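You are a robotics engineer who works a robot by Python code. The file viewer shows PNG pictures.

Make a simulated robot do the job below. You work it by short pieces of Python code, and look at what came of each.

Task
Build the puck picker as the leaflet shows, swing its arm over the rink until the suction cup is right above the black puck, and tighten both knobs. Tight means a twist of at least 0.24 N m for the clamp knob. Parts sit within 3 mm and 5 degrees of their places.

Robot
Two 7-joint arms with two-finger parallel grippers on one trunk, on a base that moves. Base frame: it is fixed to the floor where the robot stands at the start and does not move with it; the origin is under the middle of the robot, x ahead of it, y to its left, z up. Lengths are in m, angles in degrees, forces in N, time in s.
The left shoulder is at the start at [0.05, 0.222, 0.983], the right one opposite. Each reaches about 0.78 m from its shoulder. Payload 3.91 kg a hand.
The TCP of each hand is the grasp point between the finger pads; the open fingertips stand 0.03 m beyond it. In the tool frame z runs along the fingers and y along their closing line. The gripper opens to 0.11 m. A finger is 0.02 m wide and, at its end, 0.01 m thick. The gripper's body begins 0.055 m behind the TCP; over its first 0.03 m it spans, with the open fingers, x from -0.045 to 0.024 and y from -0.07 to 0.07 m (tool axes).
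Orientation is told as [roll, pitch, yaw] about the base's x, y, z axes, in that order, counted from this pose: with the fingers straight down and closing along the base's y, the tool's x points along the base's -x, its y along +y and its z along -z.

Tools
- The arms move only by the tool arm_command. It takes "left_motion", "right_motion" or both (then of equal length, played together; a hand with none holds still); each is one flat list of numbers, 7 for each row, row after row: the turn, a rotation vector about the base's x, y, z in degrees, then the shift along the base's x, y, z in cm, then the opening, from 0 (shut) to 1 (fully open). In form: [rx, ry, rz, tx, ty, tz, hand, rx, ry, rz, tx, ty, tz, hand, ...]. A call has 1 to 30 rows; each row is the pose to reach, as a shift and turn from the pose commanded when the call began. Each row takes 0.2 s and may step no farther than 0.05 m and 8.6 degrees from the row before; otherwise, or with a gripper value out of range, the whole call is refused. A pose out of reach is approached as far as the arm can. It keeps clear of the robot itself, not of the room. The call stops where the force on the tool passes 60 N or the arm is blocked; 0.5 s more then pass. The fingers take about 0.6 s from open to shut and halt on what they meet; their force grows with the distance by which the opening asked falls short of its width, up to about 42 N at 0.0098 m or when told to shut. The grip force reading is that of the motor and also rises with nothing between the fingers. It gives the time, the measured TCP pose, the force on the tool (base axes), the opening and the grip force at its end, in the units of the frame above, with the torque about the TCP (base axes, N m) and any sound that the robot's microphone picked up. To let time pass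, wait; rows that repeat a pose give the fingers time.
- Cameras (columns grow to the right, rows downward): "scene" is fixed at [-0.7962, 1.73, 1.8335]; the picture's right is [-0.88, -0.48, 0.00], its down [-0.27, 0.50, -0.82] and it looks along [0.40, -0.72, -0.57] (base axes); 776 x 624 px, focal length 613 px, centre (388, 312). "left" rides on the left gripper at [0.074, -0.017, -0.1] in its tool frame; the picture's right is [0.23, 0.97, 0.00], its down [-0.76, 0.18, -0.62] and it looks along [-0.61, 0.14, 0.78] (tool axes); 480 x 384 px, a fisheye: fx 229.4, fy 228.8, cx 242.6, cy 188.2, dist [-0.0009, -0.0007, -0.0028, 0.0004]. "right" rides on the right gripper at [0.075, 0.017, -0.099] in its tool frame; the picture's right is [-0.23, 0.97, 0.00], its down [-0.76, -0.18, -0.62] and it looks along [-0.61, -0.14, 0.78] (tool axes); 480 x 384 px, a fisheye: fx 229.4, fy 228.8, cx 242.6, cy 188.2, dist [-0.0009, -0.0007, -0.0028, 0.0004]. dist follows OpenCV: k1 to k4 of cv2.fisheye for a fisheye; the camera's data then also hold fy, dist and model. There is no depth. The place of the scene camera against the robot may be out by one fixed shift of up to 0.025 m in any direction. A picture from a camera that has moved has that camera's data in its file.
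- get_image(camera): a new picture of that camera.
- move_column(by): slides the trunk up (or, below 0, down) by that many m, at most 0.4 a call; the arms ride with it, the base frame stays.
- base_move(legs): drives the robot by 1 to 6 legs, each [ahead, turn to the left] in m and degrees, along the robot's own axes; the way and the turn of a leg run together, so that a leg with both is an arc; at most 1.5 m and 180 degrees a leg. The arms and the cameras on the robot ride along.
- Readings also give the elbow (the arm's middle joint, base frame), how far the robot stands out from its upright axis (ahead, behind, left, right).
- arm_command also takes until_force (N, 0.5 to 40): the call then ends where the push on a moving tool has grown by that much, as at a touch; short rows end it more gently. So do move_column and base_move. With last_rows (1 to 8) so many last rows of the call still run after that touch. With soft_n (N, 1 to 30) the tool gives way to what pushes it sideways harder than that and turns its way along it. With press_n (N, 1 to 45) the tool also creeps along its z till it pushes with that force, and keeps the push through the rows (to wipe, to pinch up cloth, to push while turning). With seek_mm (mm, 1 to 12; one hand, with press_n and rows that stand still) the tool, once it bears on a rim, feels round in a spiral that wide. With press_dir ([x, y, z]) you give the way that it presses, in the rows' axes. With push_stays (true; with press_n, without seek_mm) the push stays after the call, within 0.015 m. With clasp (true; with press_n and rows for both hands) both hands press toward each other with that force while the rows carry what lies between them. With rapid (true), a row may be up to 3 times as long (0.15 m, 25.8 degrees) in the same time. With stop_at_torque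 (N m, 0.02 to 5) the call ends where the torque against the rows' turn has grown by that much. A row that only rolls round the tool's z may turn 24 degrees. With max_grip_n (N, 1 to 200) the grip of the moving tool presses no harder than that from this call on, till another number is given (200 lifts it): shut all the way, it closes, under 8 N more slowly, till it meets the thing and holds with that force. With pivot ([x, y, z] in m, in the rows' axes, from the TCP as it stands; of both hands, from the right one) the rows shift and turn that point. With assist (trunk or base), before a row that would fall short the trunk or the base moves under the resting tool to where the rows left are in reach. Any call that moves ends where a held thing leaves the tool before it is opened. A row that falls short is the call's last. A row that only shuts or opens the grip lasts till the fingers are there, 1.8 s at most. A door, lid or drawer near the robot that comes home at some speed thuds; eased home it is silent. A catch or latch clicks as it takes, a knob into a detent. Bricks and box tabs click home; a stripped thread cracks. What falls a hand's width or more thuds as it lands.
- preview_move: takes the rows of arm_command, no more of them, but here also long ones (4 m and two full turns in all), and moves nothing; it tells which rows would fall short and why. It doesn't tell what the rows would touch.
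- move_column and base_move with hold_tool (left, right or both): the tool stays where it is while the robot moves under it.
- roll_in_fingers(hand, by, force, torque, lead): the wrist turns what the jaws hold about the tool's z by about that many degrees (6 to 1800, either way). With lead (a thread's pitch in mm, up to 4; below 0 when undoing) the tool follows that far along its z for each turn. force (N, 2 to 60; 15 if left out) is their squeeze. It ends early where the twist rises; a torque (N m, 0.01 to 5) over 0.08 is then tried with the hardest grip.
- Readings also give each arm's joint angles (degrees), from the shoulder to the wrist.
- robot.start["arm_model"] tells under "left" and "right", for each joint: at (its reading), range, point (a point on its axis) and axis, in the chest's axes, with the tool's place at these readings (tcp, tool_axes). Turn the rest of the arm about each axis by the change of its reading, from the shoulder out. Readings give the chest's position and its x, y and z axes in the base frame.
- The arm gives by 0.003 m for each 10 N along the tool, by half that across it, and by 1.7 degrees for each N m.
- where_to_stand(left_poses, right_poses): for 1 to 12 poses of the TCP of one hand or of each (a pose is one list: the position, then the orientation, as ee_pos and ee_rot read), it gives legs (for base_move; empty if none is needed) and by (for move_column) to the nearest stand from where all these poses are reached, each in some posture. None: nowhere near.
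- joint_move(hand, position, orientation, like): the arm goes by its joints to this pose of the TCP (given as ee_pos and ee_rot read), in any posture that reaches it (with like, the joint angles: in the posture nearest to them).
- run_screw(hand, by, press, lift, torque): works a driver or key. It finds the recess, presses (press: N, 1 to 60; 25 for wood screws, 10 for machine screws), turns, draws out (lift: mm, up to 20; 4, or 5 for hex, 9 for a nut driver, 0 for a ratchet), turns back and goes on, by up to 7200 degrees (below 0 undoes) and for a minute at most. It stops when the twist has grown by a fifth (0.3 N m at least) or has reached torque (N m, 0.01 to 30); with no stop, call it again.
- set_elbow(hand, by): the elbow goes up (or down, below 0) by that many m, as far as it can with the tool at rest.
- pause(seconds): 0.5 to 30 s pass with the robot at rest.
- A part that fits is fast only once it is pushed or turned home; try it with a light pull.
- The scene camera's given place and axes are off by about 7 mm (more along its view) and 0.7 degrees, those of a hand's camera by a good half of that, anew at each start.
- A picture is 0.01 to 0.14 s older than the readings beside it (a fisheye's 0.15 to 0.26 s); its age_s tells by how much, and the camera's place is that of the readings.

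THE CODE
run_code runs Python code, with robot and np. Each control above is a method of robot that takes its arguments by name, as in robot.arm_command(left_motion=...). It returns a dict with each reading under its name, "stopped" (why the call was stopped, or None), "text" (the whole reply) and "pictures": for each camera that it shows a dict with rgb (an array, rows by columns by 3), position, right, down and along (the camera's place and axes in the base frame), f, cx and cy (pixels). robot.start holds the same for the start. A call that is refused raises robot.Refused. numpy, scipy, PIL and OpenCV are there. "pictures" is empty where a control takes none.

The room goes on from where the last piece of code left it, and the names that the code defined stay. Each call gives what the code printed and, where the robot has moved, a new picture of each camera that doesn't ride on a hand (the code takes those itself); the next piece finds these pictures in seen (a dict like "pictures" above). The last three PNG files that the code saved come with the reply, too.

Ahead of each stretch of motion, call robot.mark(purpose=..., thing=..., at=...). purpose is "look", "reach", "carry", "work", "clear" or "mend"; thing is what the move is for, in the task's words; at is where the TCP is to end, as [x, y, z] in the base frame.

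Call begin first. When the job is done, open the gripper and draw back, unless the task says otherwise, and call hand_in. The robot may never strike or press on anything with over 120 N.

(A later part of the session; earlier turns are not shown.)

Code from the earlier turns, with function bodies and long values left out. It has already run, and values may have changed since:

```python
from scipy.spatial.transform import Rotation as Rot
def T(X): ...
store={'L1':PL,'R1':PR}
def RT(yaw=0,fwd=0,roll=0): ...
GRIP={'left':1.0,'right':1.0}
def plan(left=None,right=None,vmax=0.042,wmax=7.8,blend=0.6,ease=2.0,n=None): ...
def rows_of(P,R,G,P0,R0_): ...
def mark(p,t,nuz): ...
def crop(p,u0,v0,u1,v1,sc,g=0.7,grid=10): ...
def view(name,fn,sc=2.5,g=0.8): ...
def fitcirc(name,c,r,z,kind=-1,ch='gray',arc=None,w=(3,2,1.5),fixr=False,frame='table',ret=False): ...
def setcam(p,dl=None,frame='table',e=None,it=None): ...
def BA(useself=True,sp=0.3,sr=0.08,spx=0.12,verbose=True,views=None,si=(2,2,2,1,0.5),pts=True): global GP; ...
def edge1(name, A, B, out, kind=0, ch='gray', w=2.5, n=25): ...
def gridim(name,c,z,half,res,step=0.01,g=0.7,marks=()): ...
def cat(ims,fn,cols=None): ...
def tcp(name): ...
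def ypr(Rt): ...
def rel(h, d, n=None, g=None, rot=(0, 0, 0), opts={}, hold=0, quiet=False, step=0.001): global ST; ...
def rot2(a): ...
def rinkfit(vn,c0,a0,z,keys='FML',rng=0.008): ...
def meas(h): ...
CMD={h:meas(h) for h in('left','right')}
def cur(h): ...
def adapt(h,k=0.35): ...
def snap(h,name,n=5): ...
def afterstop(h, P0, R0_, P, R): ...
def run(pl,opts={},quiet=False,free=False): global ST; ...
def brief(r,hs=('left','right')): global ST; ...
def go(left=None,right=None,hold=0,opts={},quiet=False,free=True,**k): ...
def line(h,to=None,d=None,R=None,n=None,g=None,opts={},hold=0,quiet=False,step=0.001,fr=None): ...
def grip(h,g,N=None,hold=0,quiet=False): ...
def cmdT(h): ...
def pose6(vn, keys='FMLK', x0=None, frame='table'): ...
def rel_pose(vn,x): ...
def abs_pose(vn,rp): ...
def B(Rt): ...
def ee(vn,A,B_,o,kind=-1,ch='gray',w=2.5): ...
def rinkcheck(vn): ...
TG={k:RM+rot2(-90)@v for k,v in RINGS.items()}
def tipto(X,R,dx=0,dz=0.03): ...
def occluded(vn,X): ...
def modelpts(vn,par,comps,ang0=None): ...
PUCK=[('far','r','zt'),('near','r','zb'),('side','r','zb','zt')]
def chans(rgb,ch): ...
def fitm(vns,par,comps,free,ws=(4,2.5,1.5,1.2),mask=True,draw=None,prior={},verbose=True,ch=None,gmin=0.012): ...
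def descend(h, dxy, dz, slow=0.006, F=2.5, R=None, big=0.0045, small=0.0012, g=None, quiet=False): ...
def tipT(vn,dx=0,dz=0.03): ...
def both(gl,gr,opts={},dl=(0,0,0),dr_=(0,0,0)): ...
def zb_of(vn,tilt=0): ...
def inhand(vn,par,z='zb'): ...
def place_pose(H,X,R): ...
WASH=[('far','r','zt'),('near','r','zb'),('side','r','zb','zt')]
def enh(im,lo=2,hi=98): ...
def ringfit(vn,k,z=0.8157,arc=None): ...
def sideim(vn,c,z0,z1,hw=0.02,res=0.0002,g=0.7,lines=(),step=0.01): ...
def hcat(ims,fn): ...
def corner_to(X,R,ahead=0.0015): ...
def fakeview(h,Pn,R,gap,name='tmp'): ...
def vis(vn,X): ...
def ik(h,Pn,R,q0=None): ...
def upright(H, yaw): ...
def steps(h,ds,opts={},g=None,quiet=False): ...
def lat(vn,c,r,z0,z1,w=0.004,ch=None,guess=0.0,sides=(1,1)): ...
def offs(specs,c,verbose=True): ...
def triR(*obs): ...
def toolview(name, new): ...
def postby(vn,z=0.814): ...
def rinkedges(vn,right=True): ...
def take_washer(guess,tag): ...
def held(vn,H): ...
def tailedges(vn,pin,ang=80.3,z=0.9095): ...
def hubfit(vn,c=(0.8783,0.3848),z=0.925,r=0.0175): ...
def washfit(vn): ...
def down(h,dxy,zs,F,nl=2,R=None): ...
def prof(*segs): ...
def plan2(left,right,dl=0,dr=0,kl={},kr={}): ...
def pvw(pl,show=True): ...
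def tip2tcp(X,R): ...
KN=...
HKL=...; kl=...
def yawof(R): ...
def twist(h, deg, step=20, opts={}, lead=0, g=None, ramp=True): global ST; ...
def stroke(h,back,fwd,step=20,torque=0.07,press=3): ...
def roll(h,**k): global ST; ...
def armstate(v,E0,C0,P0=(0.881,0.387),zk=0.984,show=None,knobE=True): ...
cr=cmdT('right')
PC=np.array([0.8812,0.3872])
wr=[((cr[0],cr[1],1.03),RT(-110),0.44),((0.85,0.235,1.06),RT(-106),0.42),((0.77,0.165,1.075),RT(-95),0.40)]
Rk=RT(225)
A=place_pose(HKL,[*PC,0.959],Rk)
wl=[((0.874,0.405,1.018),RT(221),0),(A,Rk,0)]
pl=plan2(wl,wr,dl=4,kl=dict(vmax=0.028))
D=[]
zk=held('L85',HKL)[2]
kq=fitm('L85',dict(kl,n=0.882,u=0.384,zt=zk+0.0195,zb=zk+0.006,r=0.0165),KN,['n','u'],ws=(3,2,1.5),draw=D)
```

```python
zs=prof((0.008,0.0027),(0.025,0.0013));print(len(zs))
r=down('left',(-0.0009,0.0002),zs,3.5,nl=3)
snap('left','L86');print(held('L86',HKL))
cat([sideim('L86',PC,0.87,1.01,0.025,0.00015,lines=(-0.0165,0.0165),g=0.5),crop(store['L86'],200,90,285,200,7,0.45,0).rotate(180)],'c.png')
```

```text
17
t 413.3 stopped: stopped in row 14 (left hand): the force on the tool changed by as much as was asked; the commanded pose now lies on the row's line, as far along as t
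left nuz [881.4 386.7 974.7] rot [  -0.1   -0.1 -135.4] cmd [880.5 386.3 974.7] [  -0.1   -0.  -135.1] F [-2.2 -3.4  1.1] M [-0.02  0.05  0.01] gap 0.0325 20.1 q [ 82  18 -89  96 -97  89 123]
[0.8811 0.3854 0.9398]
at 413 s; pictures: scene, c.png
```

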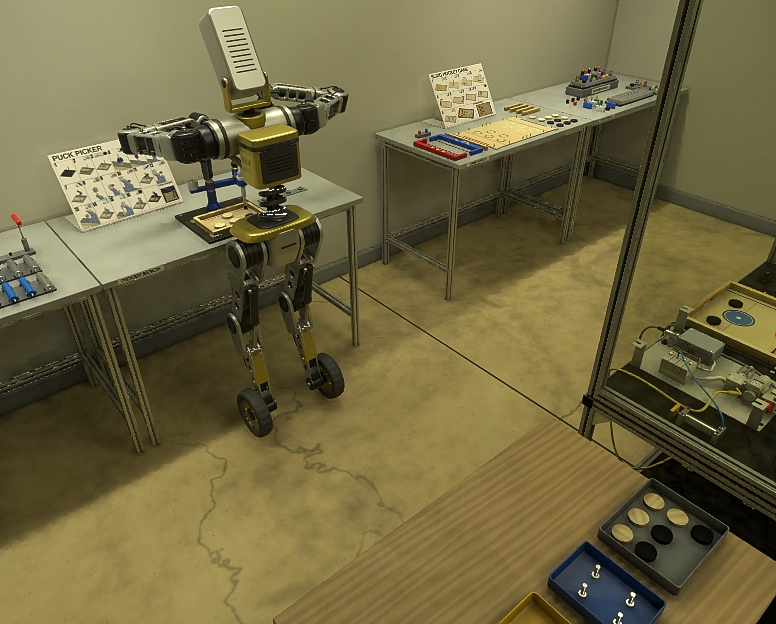

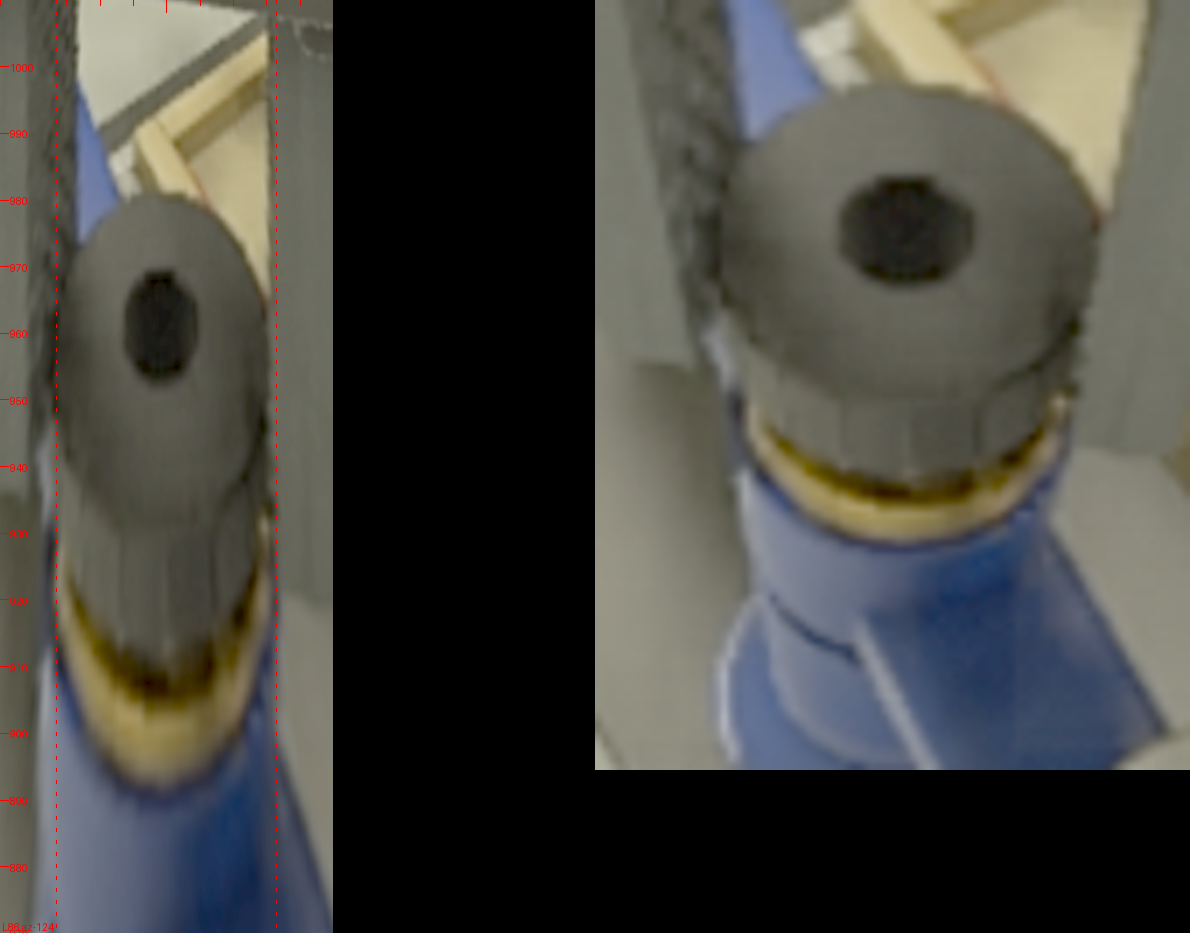

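```python
mark('work','knob on the post',(0.880,0.386,0.967))
r=line('left',d=(-0.0005,-0.0008,-0.0005),n=1)
r=twist('left',280,step=20,opts=dict(press_n=4,stop_at_torque=0.12))
snap('left','L87');print(held('L87',HKL))
cat([sideim('L87',PC,0.87,1.01,0.025,0.00015,lines=(-0.0165,0.0165),g=0.5),crop(store['L87'],200,90,285,200,7,0.45,0).rotate(180)],'c.png')
```

```text
t 413.7 stopped: None
left nuz [881.3 386.6 974.7] rot [   0.    -0.1 -135.3] cmd [880.  385.5 974.2] [  -0.1   -0.  -135.1] F [-0.7 -0.5  2.9] M [0.03 0.   0.  ] gap 0.0325 19.9 q [ 82  18 -89  96 -97  89 123]
t 417.4 stopped: None
left nuz [882.7 386.1 973. ] rot [ -0.2  -0.1 -55.3] cmd [880.  385.5 973. ] [ -0.    0.1 -55.1] F [-1.6  1.5  2.3] M [-0.02 -0.02  0.02] gap 0.0325 20.1 q [  87   18  -95   96  -93   84 -156]
turned 280 dz mm -1.7
[0.883  0.3866 0.9392]
at 417 s; pictures: scene, c.png
```

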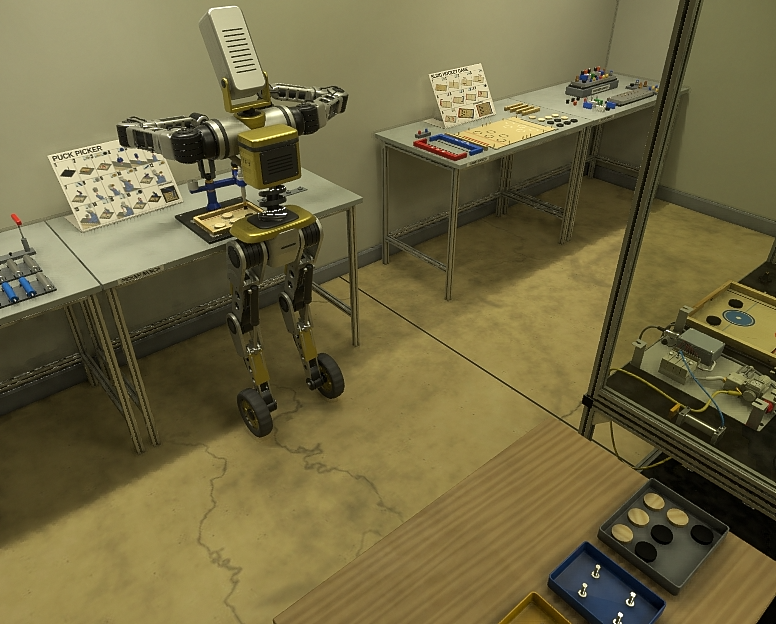

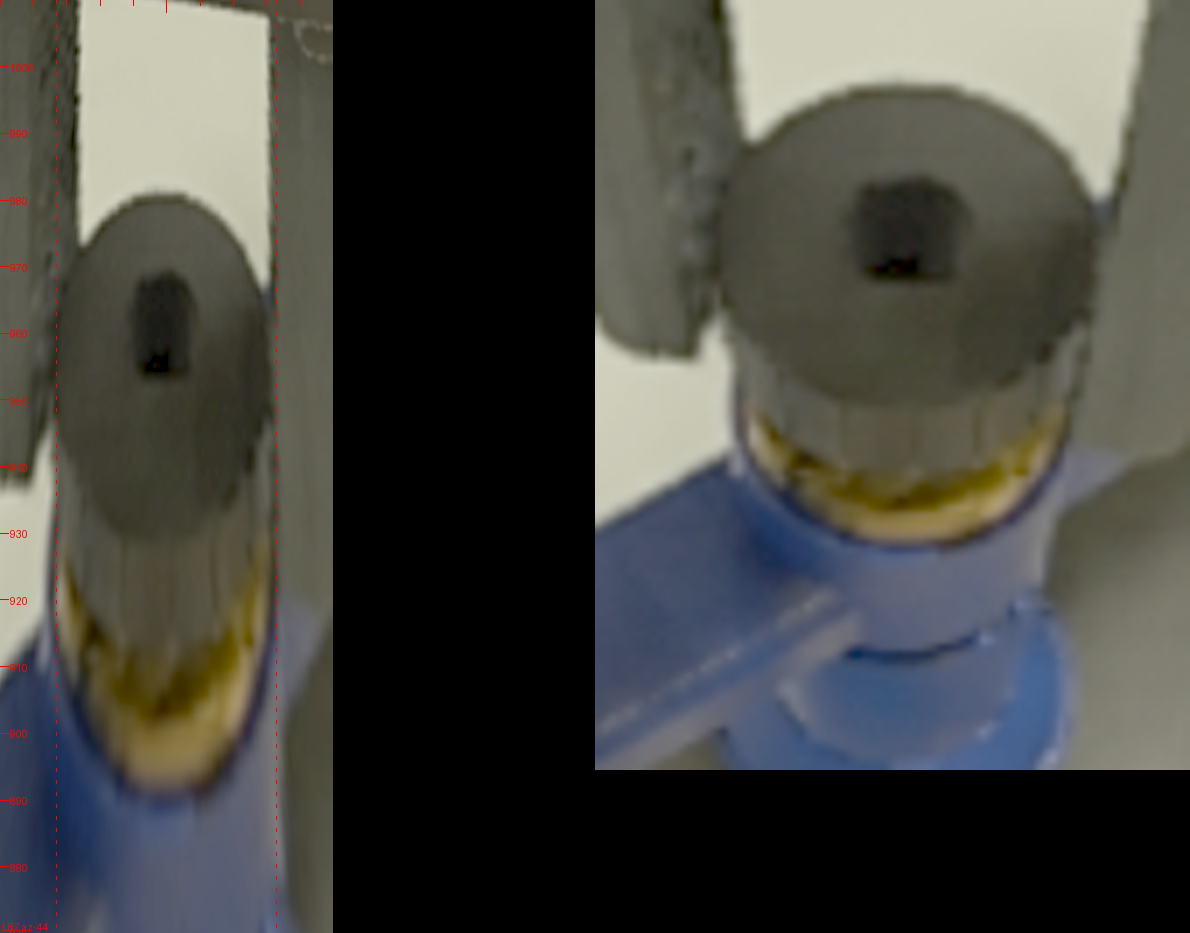

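```python
def stroke(h,back,fwd,step=20,torque=0.07,press=3,N=11):
    grip(h,0.385,quiet=True)
    twist(h,-back,step=24)
    r=grip(h,0,N,quiet=True);print('grip',r[h+'_finger_gap'],r[h+'_finger_force'],T(np.array(r[h+'_force'])),r[h+'_moment'])
    return twist(h,fwd,step=step,opts=dict(press_n=press,stop_at_torque=torque))
ims=[]
for k in range(3):
    r=stroke('left',288,288,step=20,torque=0.08)
    v='L88%d'%k;snap('left',v);ims.append(crop(store[v],200,90,285,200,6,0.45,0).rotate(180))
    q=fitm(v,dict(kq,n=0.882,u=0.386,zt=0.958,zb=0.9445),KN,['n','u','zt','zb'],ws=(3,2,1.5));print(tipT(v))
    if r['stopped'] or np.linalg.norm(r['left_force'])>8: break
cat(ims,'c.png')
```

```text
t 421.5 stopped: None
left nuz [881.5 387.  974.1] rot [  -0.4    0.  -127.1] cmd [880.  385.5 973. ] [  -0.1   -0.  -127.1] F [-0.4 -0.1  0.7] M [-0.02 -0.01 -0.01] gap 0.0431 0.0 q [  80   17  -86   96 -100   92  131]
turned -288 dz mm 1.1
grip 0.0331 11.7 [-0.1875 -0.0697  0.9   ] [-0.08, -0.09, -0.02]
t 426.9 stopped: None
left nuz [881.1 388.2 972. ] rot [ -0.3   0.4 -55.3] cmd [880.  385.5 972. ] [ -0.    0.1 -55.1] F [-3.2  0.3  3. ] M [-0.06 -0.02  0.01] gap 0.0333 10.7 q [  86   18  -95   96  -94   85 -157]
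turned 288 dz mm -2.0
['L880'] {'n': 882.24, 'u': 384.06, 'zt': 954.75, 'zb': 938.95} med 0.4 n 96
[0.8807 0.3862 0.9414]
t 431.2 stopped: None
left nuz [882.1 386.8 970.5] rot [  -0.2    0.3 -126.8] cmd [880.  385.5 972. ] [  -0.1   -0.  -127.1] F [ 0.4 -0.1  0. ] M [-0.01 -0.06 -0.01] gap 0.0419 0.0 q [  76   17  -84   96 -103   93  131]
turned -288 dz mm -1.4
grip 0.0329 11.1 [ 0.4315 -0.5864  0.9   ] [0.0, -0.05, -0.01]
t 436.3 stopped: None
left nuz [881.3 387.1 968.2] rot [ -0.2   0.3 -55.2] cmd [880.  385.5 968.2] [ -0.    0.1 -55.1] F [-1.6  1.   2.9] M [ 0.   -0.03  0.  ] gap 0.0327 10.3 q [  86   17  -95   96  -95   84 -156]
turned 288 dz mm -2.1
['L881'] {'n': 884.04, 'u': 384.29, 'zt': 951.46, 'zb': 934.58} med 0.37 n 86
[0.8817 0.387  0.938 ]
t 440.1 stopped: None
left nuz [882.6 386.  968.4] rot [  -0.1    0.  -126.8] cmd [880.  385.5 968.2] [  -0.1   -0.  -127.1] F [-1.  -0.2 -0.3] M [0.01 0.01 0.  ] gap 0.0419 0.1 q [  76   17  -83   96 -103   94  130]
turned -288 dz mm 0.5
grip 0.0328 10.8 [-2.2425  1.7266 -0.2   ] [0.03, 0.03, 0.02]
t 444.8 stopped: None
left nuz [879.1 387.  967.2] rot [ -0.1   0.3 -55.3] cmd [880.  385.5 967.2] [ -0.    0.1 -55.1] F [-3.6  0.8  3.4] M [0.03 0.01 0.06] gap 0.0328 11.4 q [  85   17  -95   96  -95   84 -157]
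turned 288 dz mm -0.8
['L882'] {'n': 882.53, 'u': 385.99, 'zt': 955.14, 'zb': 938.17} med 0.25 n 93
[0.8823 0.3864 0.937 ]
at 445 s; pictures: scene, c.png
```

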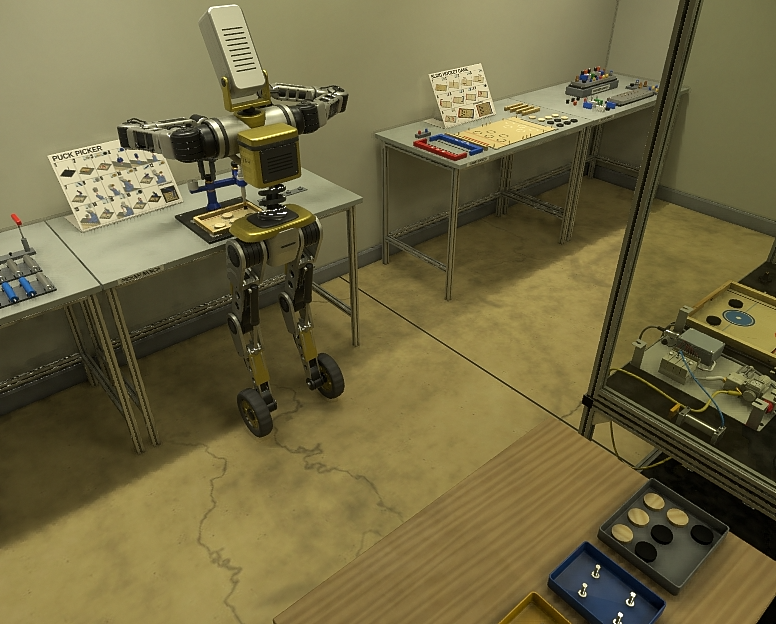

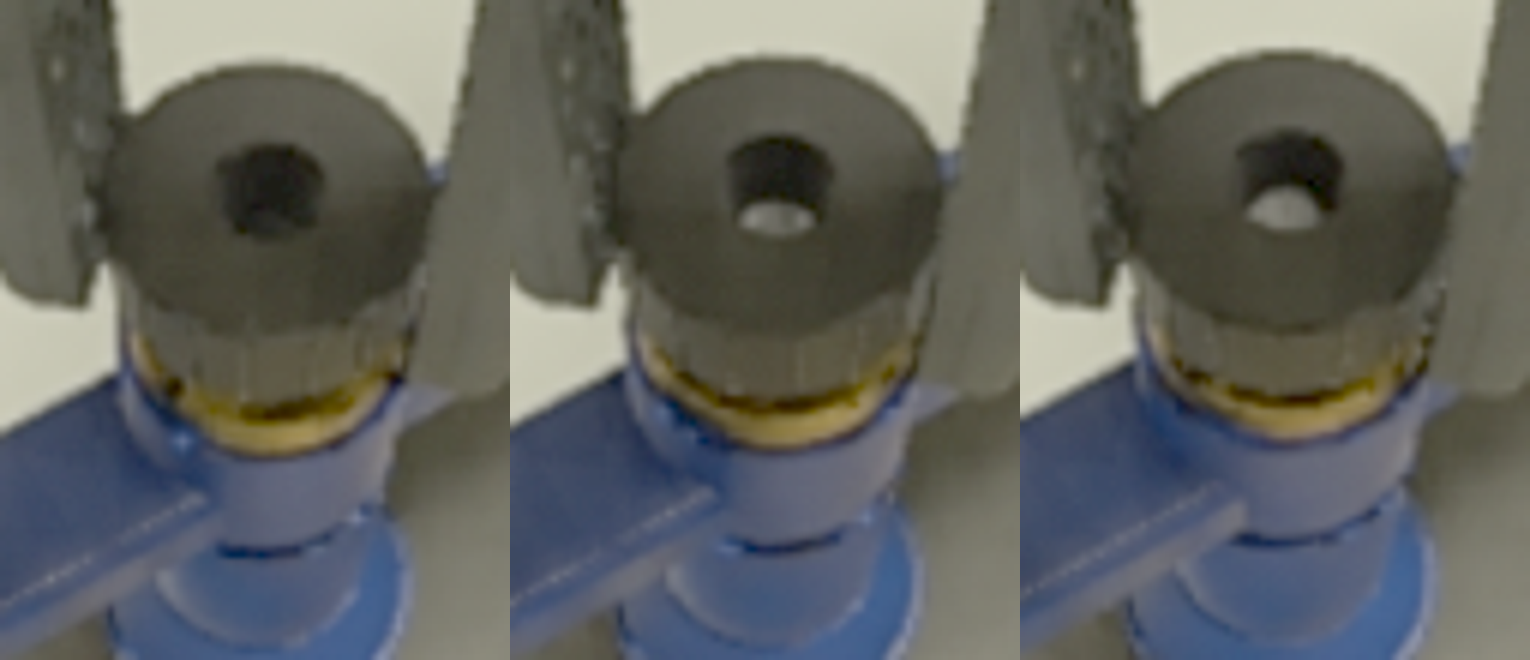

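```python
def stroke(h,back,fwd,step=20,torque=0.07,press=2.5,N=11,d=(0,0,0.0008)):
    grip(h,0.385,quiet=True)
    twist(h,-back,step=24)
    r=line(h,d=d,n=1,g=0,opts=dict(max_grip_n=N),quiet=True)
    if r[h+'_finger_force']<0.6*N or r[h+'_finger_gap']>0.0345: r=grip(h,0,N,quiet=True)
    print('grip',r[h+'_finger_gap'],r[h+'_finger_force'],T(np.array(r[h+'_force'])),r[h+'_moment'])
    return twist(h,fwd,step=step,opts=dict(press_n=press,stop_at_torque=torque))
ims=[]
for k,(st,d) in enumerate([(18,(-0.0003,0.0002,0.0025)),(14,(0,0,0.0008))]):
    r=stroke('left',288,288,step=st,torque=0.07,d=d)
    v='L89%d'%k;snap('left',v);ims.append(crop(store[v],200,90,285,200,6,0.45,0).rotate(180));print(tipT(v))
    if r['stopped'] or np.linalg.norm(r['left_force'])>8: break
cat(ims,'c.png');view(v,'a.png')
```

```text
t 449.1 stopped: None
left nuz [881.9 387.3 966.7] rot [  -0.1    0.  -126.6] cmd [880.  385.5 967.2] [  -0.1   -0.  -127.1] F [-0.3 -0.  -0.5] M [-0.03  0.01  0.03] gap 0.0419 0.0 q [  74   17  -81   96 -105   95  130]
turned -288 dz mm -0.5
grip 0.0331 11.0 [ 0.0023  0.8544 -1.3   ] [0.01, 0.03, 0.0]
t 454.6 stopped: stopped in row 16 (left hand): the torque grew by the amount asked; the commanded pose is now the measured one
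left nuz [879.5 387.  967.8] rot [ -0.3   0.4 -17.8] cmd [879.7 385.7 967.8] [  0.    0.1 -17.8] F [-0.9 -0.2  0.2] M [-0.07  0.01 -0.05] gap 0.0332 11.2 q [  84   18  -93   96  -96   86 -119]
turned 250.7 dz mm -1.7
[0.8801 0.3864 0.9377]
at 455 s; pictures: scene, c.png, a.png
```

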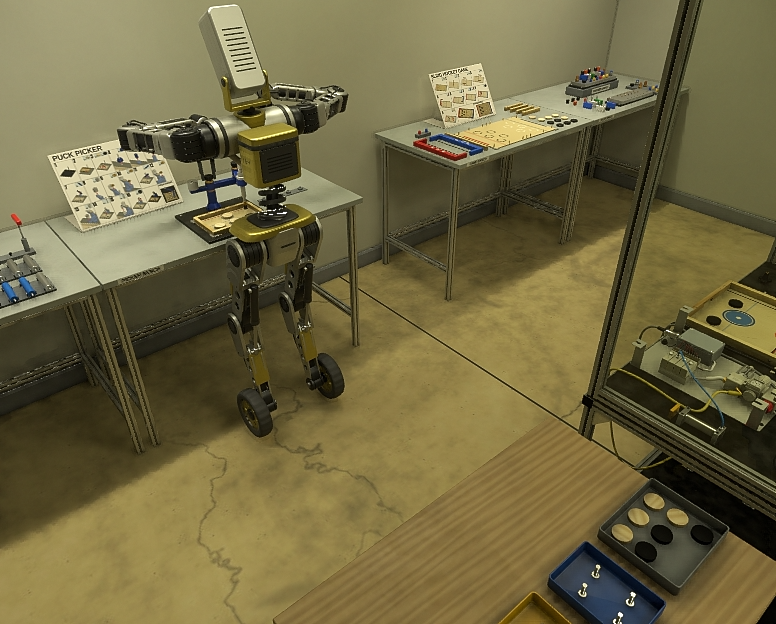

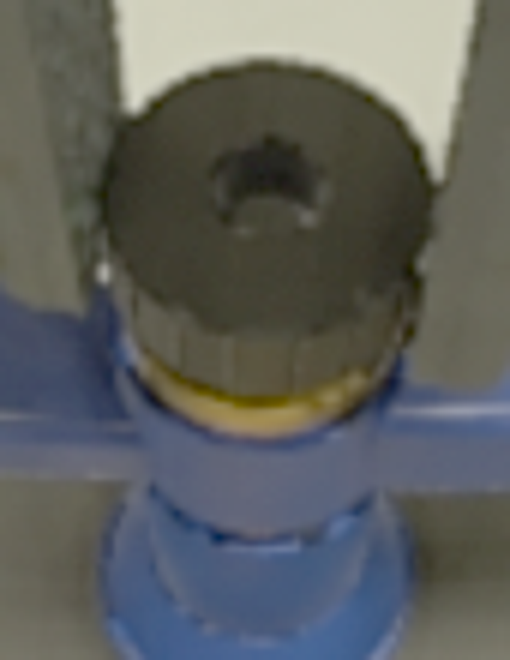

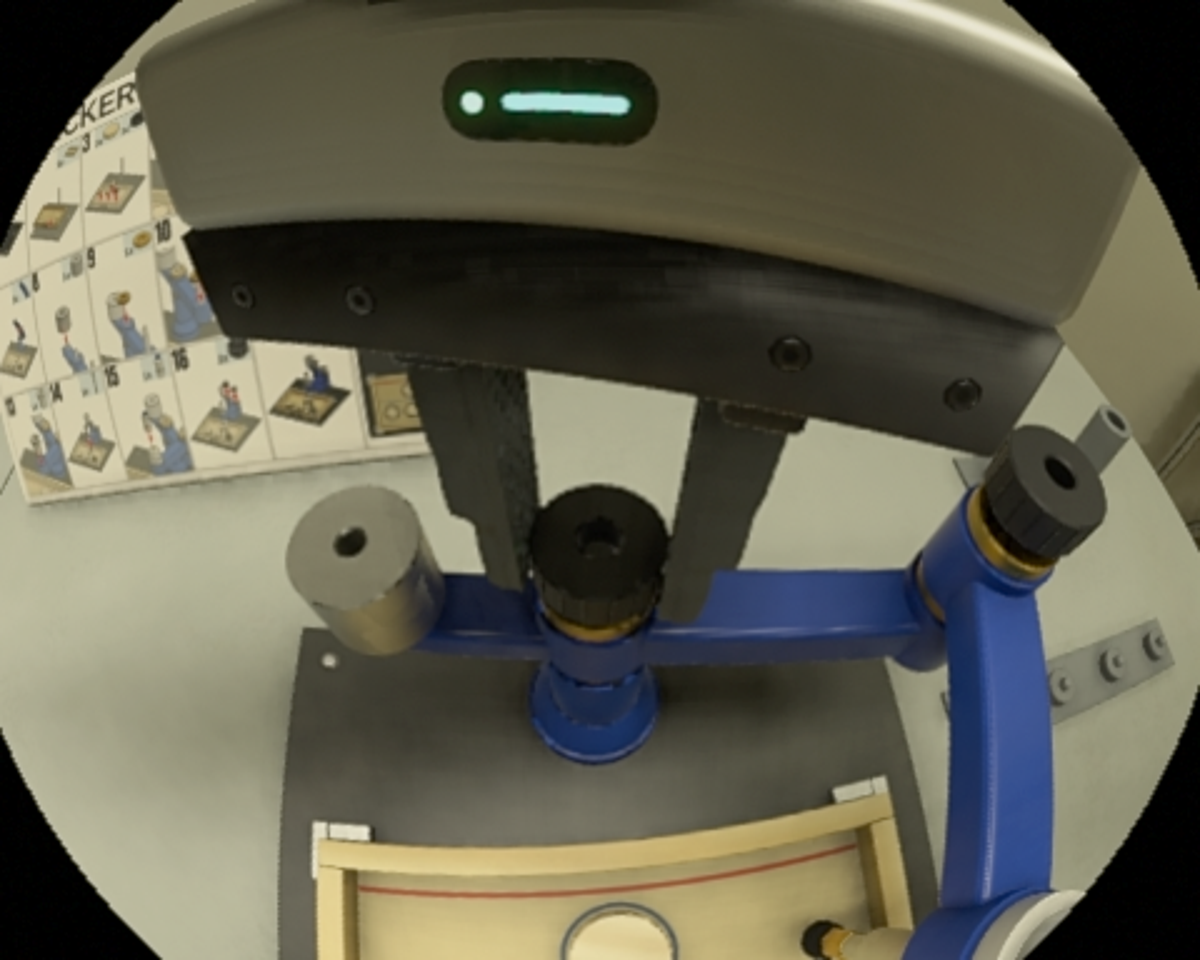

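```python
D=[]
for v in('L890','R94','L84'):
    e=fitm(v,dict(n=0.866,u=0.273,r=0.0165,rh=0.0054,zt=0.984,zb=0.9705),KN,['n','u'],ws=(5,3,2,1.5),draw=D)
e=fitm('L890',dict(n=0.881,u=0.387,r=0.0165,rh=0.0054,zt=0.952,zb=0.9385),KN,['n','u'],ws=(5,3,2,1.5),draw=D)
cat(D,'b.png')
cat([gridim(v,(0.76,0.31),0.833,0.03,0.00015) for v in('R89','R94','L84','L890')],'a.png')
```

```text
['L890'] {'n': 869.06, 'u': 271.46} med 0.47 n 93
['R94'] {'n': 867.47, 'u': 269.18} med 0.45 n 110
['L84'] {'n': 866.97, 'u': 271.9} med 0.33 n 105
['L890'] {'n': 881.97, 'u': 386.04} med 0.36 n 78
at 455 s; pictures: b.png, a.png
```

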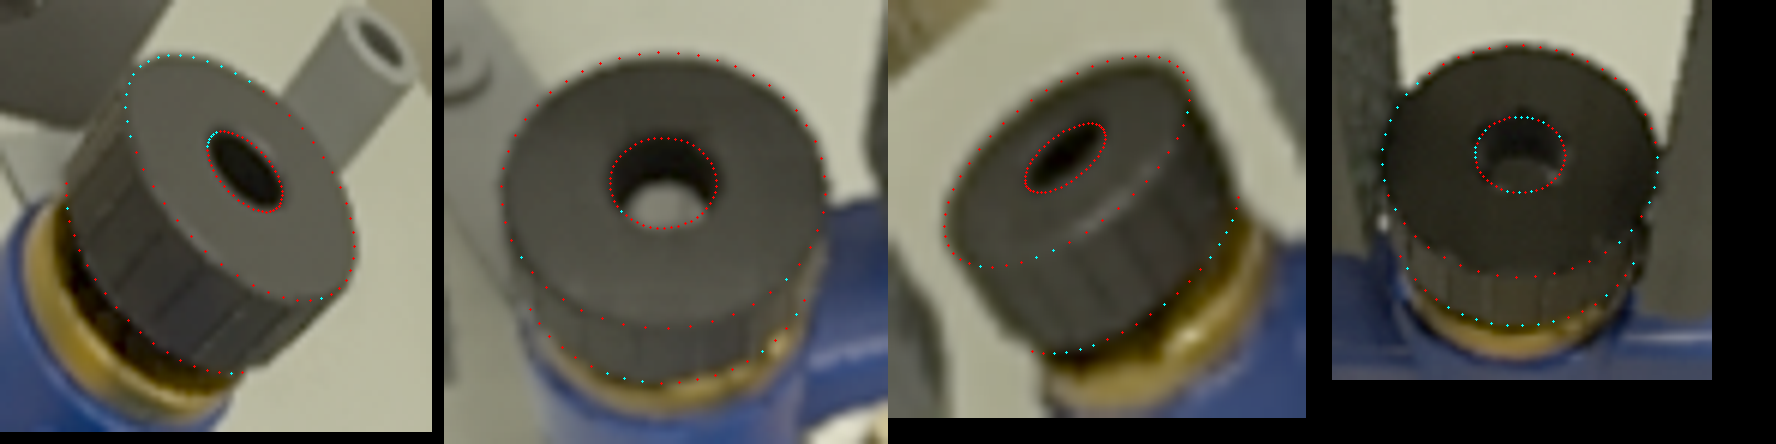

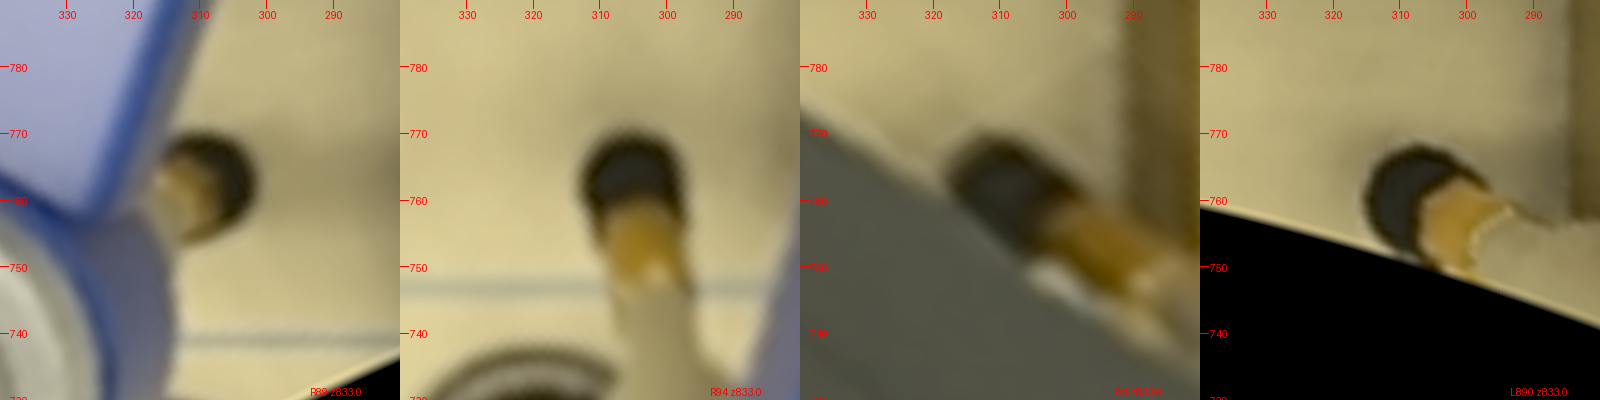

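```python
CU=np.array([0.7593,0.3077]);Rs=RT(35)
wr=[((0.762,0.20,1.085),RT(-30),0.44),((0.759,0.29,1.08),RT(28),0.46),((*CU,1.06),Rs,0.47),((*CU,1.015),Rs,0.47)]
pl=plan(right=wr,vmax=0.036,blend=0.5,ease=2.5,wmax=8.2)
if pvw(pl):
    mark('reach','end of the picker arm',(*CU,0.991))
    grip('left',0.40,quiet=True)
    n=len(pl['right'][0]);P,R=CMD['left'];z=R[:,2];deg=-250;a=np.minimum(1,np.arange(1,n+1)/12)*deg
    lrows=np.concatenate([np.r_[z*t,0,0,0,0.40] for t in a])
    r=robot.arm_command(left_motion=[float(x) for x in lrows],right_motion=rows_of(*pl['right'],*CMD['right']));ST=r
    if not r['stopped']:
        CMD['left']=(P,Rot.from_rotvec(np.radians(deg)*z).as_matrix()@R);CMD['right']=(pl['right'][0][-1],pl['right'][1][-1]);GRIP['right']=0.47;adapt('right')
    brief(r);snap('right','R96');snap('left','L90');view('R96','a.png');view('L90','b.png');print(tipT('R96'))
    D=[];fl=fitm('R96',dict(n=CU[0],u=CU[1],r=0.018,zt=0.9675,zb=0.9585,rh=0.014,zh=0.9815),[('near','r','zt'),('near','r','zb'),('near','rh','zh'),('near','rh','zt')],['n','u'],ws=(4,2,1.5),draw=D)
    cat(D+[sideim('R96',CU,0.80,1.04,0.025,0.00025,lines=(-0.018,0.018)),gridim('R96',CU,0.9675,0.03,0.0001,0.005,marks=[(*CU,0.018)])],'c.png')
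```

```text
preview 20 rows: every row is in reach
[[ 770  165 1076]
 [ 769  168 1076]
 [ 768  173 1078]
 [ 767  177 1079]
 [ 766  181 1080]
 [ 765  186 1081]
 [ 764  190 1082]
 [ 763  194 1084]
 [ 762  200 1084]
 [ 762  209 1084]
 [ 761  221 1084]
 [ 761  233 1083]
 [ 760  245 1082]
 [ 760  257 1082]
 [ 760  270 1081]
 [ 759  282 1080]
 [ 759  296 1071]
 [ 759  307 1045]
 [ 759  308 1023]
 [ 759  308 1015]]
t 459.8 stopped: None
left nuz [878.3 388.1 969.2] rot [  -0.3    0.2 -127.7] cmd [879.7 385.7 967.8] [  -0.1   -0.  -127.8] F [-0.   0.1 -0.5] M [-0.01 -0.   -0.02] gap 0.0439 0.0 q [  74   17  -81   96 -105   96  129]
right nuz [ 759.8  305.2 1013.8] rot [ 0.2  0.1 35.4] cmd [ 759.5  306.8 1014.6] [ 0.1  0.  35.1] F [0.1 0.4 0.2] M [0. 0. 0.] gap 0.0516 0.1 q [  83   30  -85  129  -94   95 -117]
[0.7602 0.3076 0.985 ]
['R96'] {'n': 758.91, 'u': 307.84} med 0.44 n 46
at 460 s; pictures: scene, a.png, b.png, c.png
```

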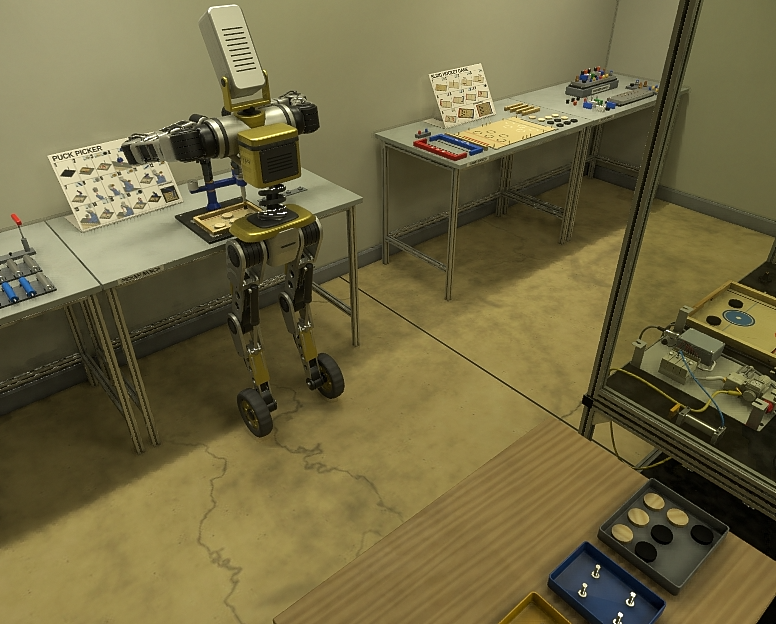

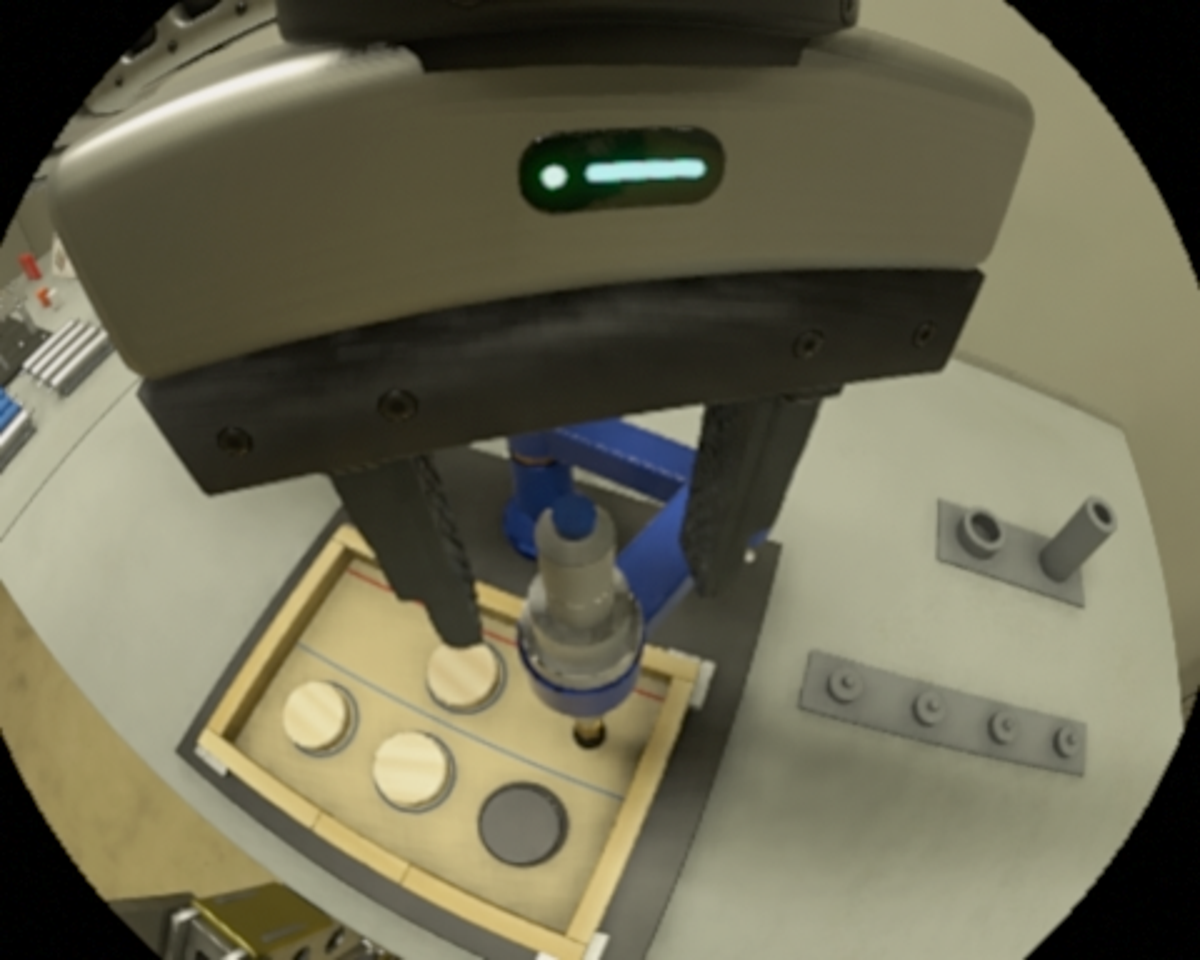

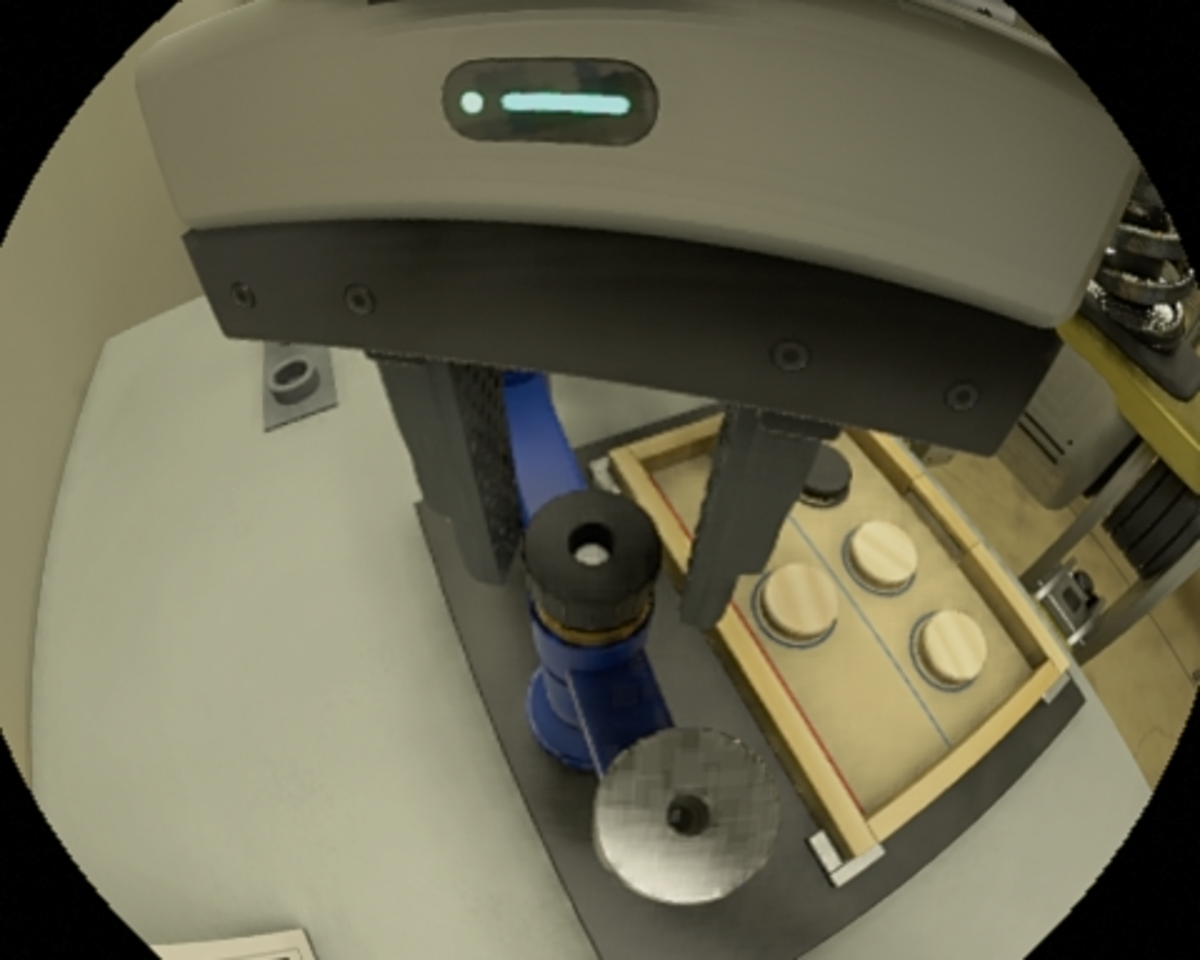

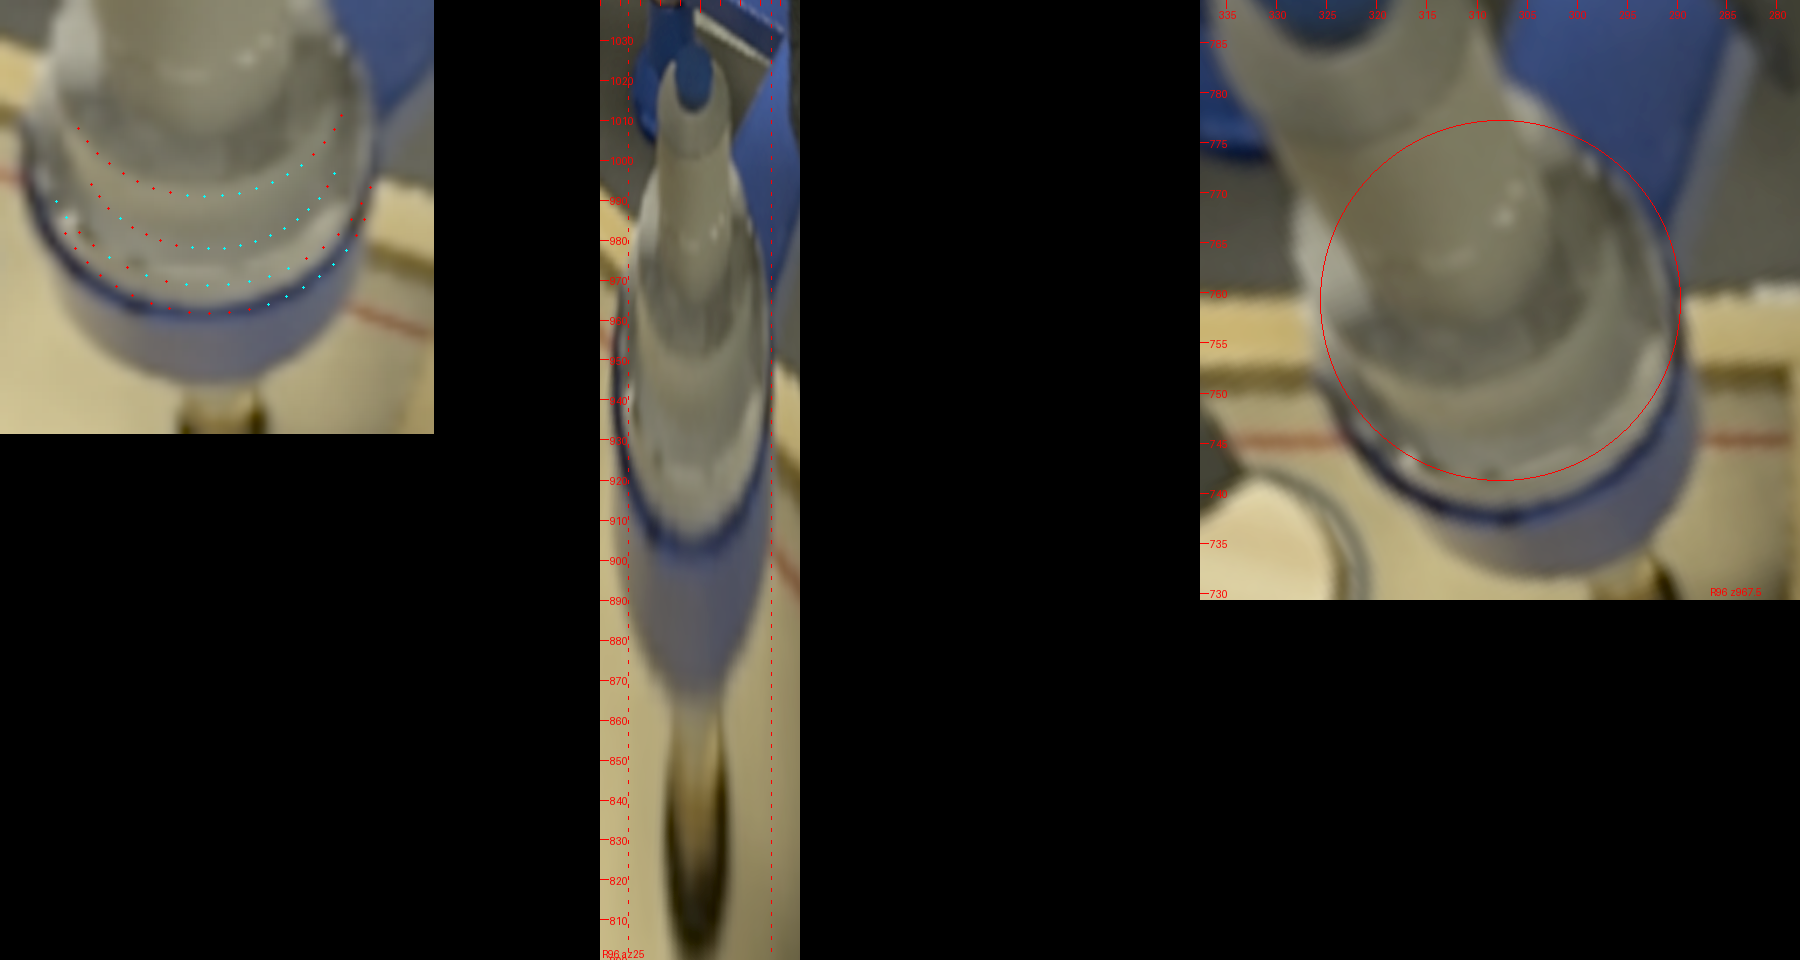

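```python
r=descend('right',(-0.0013,0.0015),0.0243,slow=0.004)
if not r['stopped']:
    r=grip('right',0,14)
snap('right','R97');view('R97','a.png');print(tipT('R97'))
def cuppuck(v,cu,zc=0.830,show=None,pk=(0.7035,0.3215)):
    k=fitm(v,dict(n=pk[0],u=pk[1],r=0.0185,zt=0.824,zb=0.816),PUCK,['n','u','r'],ws=(4,2,1.5),draw=show,mask=False)
    c=fitm(v,dict(n=cu[0],u=cu[1],r=0.008,zb=zc),[('near','r','zb')],['n','u'],ws=(3,2,1.5),draw=show,mask=False)
    return np.array([c['n'],c['u']]),np.array([k['n'],k['u']])
print(PUCK);D=[];c,k=cuppuck('R97',(0.7595,0.308),show=D);print(c,k,k-c)
cat(D+[gridim('R97',(0.73,0.315),0.824,(0.04,0.055),0.00015,0.005)],'c.png')
```

```text
t 461.9 stopped: None
right nuz [757.6 309.2 990.3] rot [ 0.2  0.1 35.4] cmd [758.2 308.3 990.3] [ 0.1  0.  35.1] F [-0.2 -0.3  0.6] M [ 0.01  0.   -0.01] gap 0.0516 0.1 q [  80   29  -88  128  -98   93 -117]
t 463.5 stopped: None
right nuz [757.5 309.3 990.3] rot [ 0.2  0.1 35.4] cmd [758.2 308.3 990.3] [ 0.1  0.  35.1] F [ 0.5 -0.3 -0.2] M [-0.01 -0.04  0.  ] gap 0.0351 11.4 q [  80   29  -88  128  -98   93 -117]
 > left_mean force [0.01, -0.15, -0.01]
 > right_mean force [0.07, 0.15, 0.36]
[0.7577 0.3094 0.9616]
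[('far', 'r', 'zt'), ('near', 'r', 'zb'), ('side', 'r', 'zb', 'zt')]
['R97'] {'n': 703.0, 'u': 320.66, 'r': 22.54} med 0.1 n 69
['R97'] {'n': 759.17, 'u': 309.09} med 0.05 n 22
[0.7592 0.3091] [0.703  0.3207] [-0.0562  0.0116]
at 464 s; pictures: scene, a.png, c.png
```

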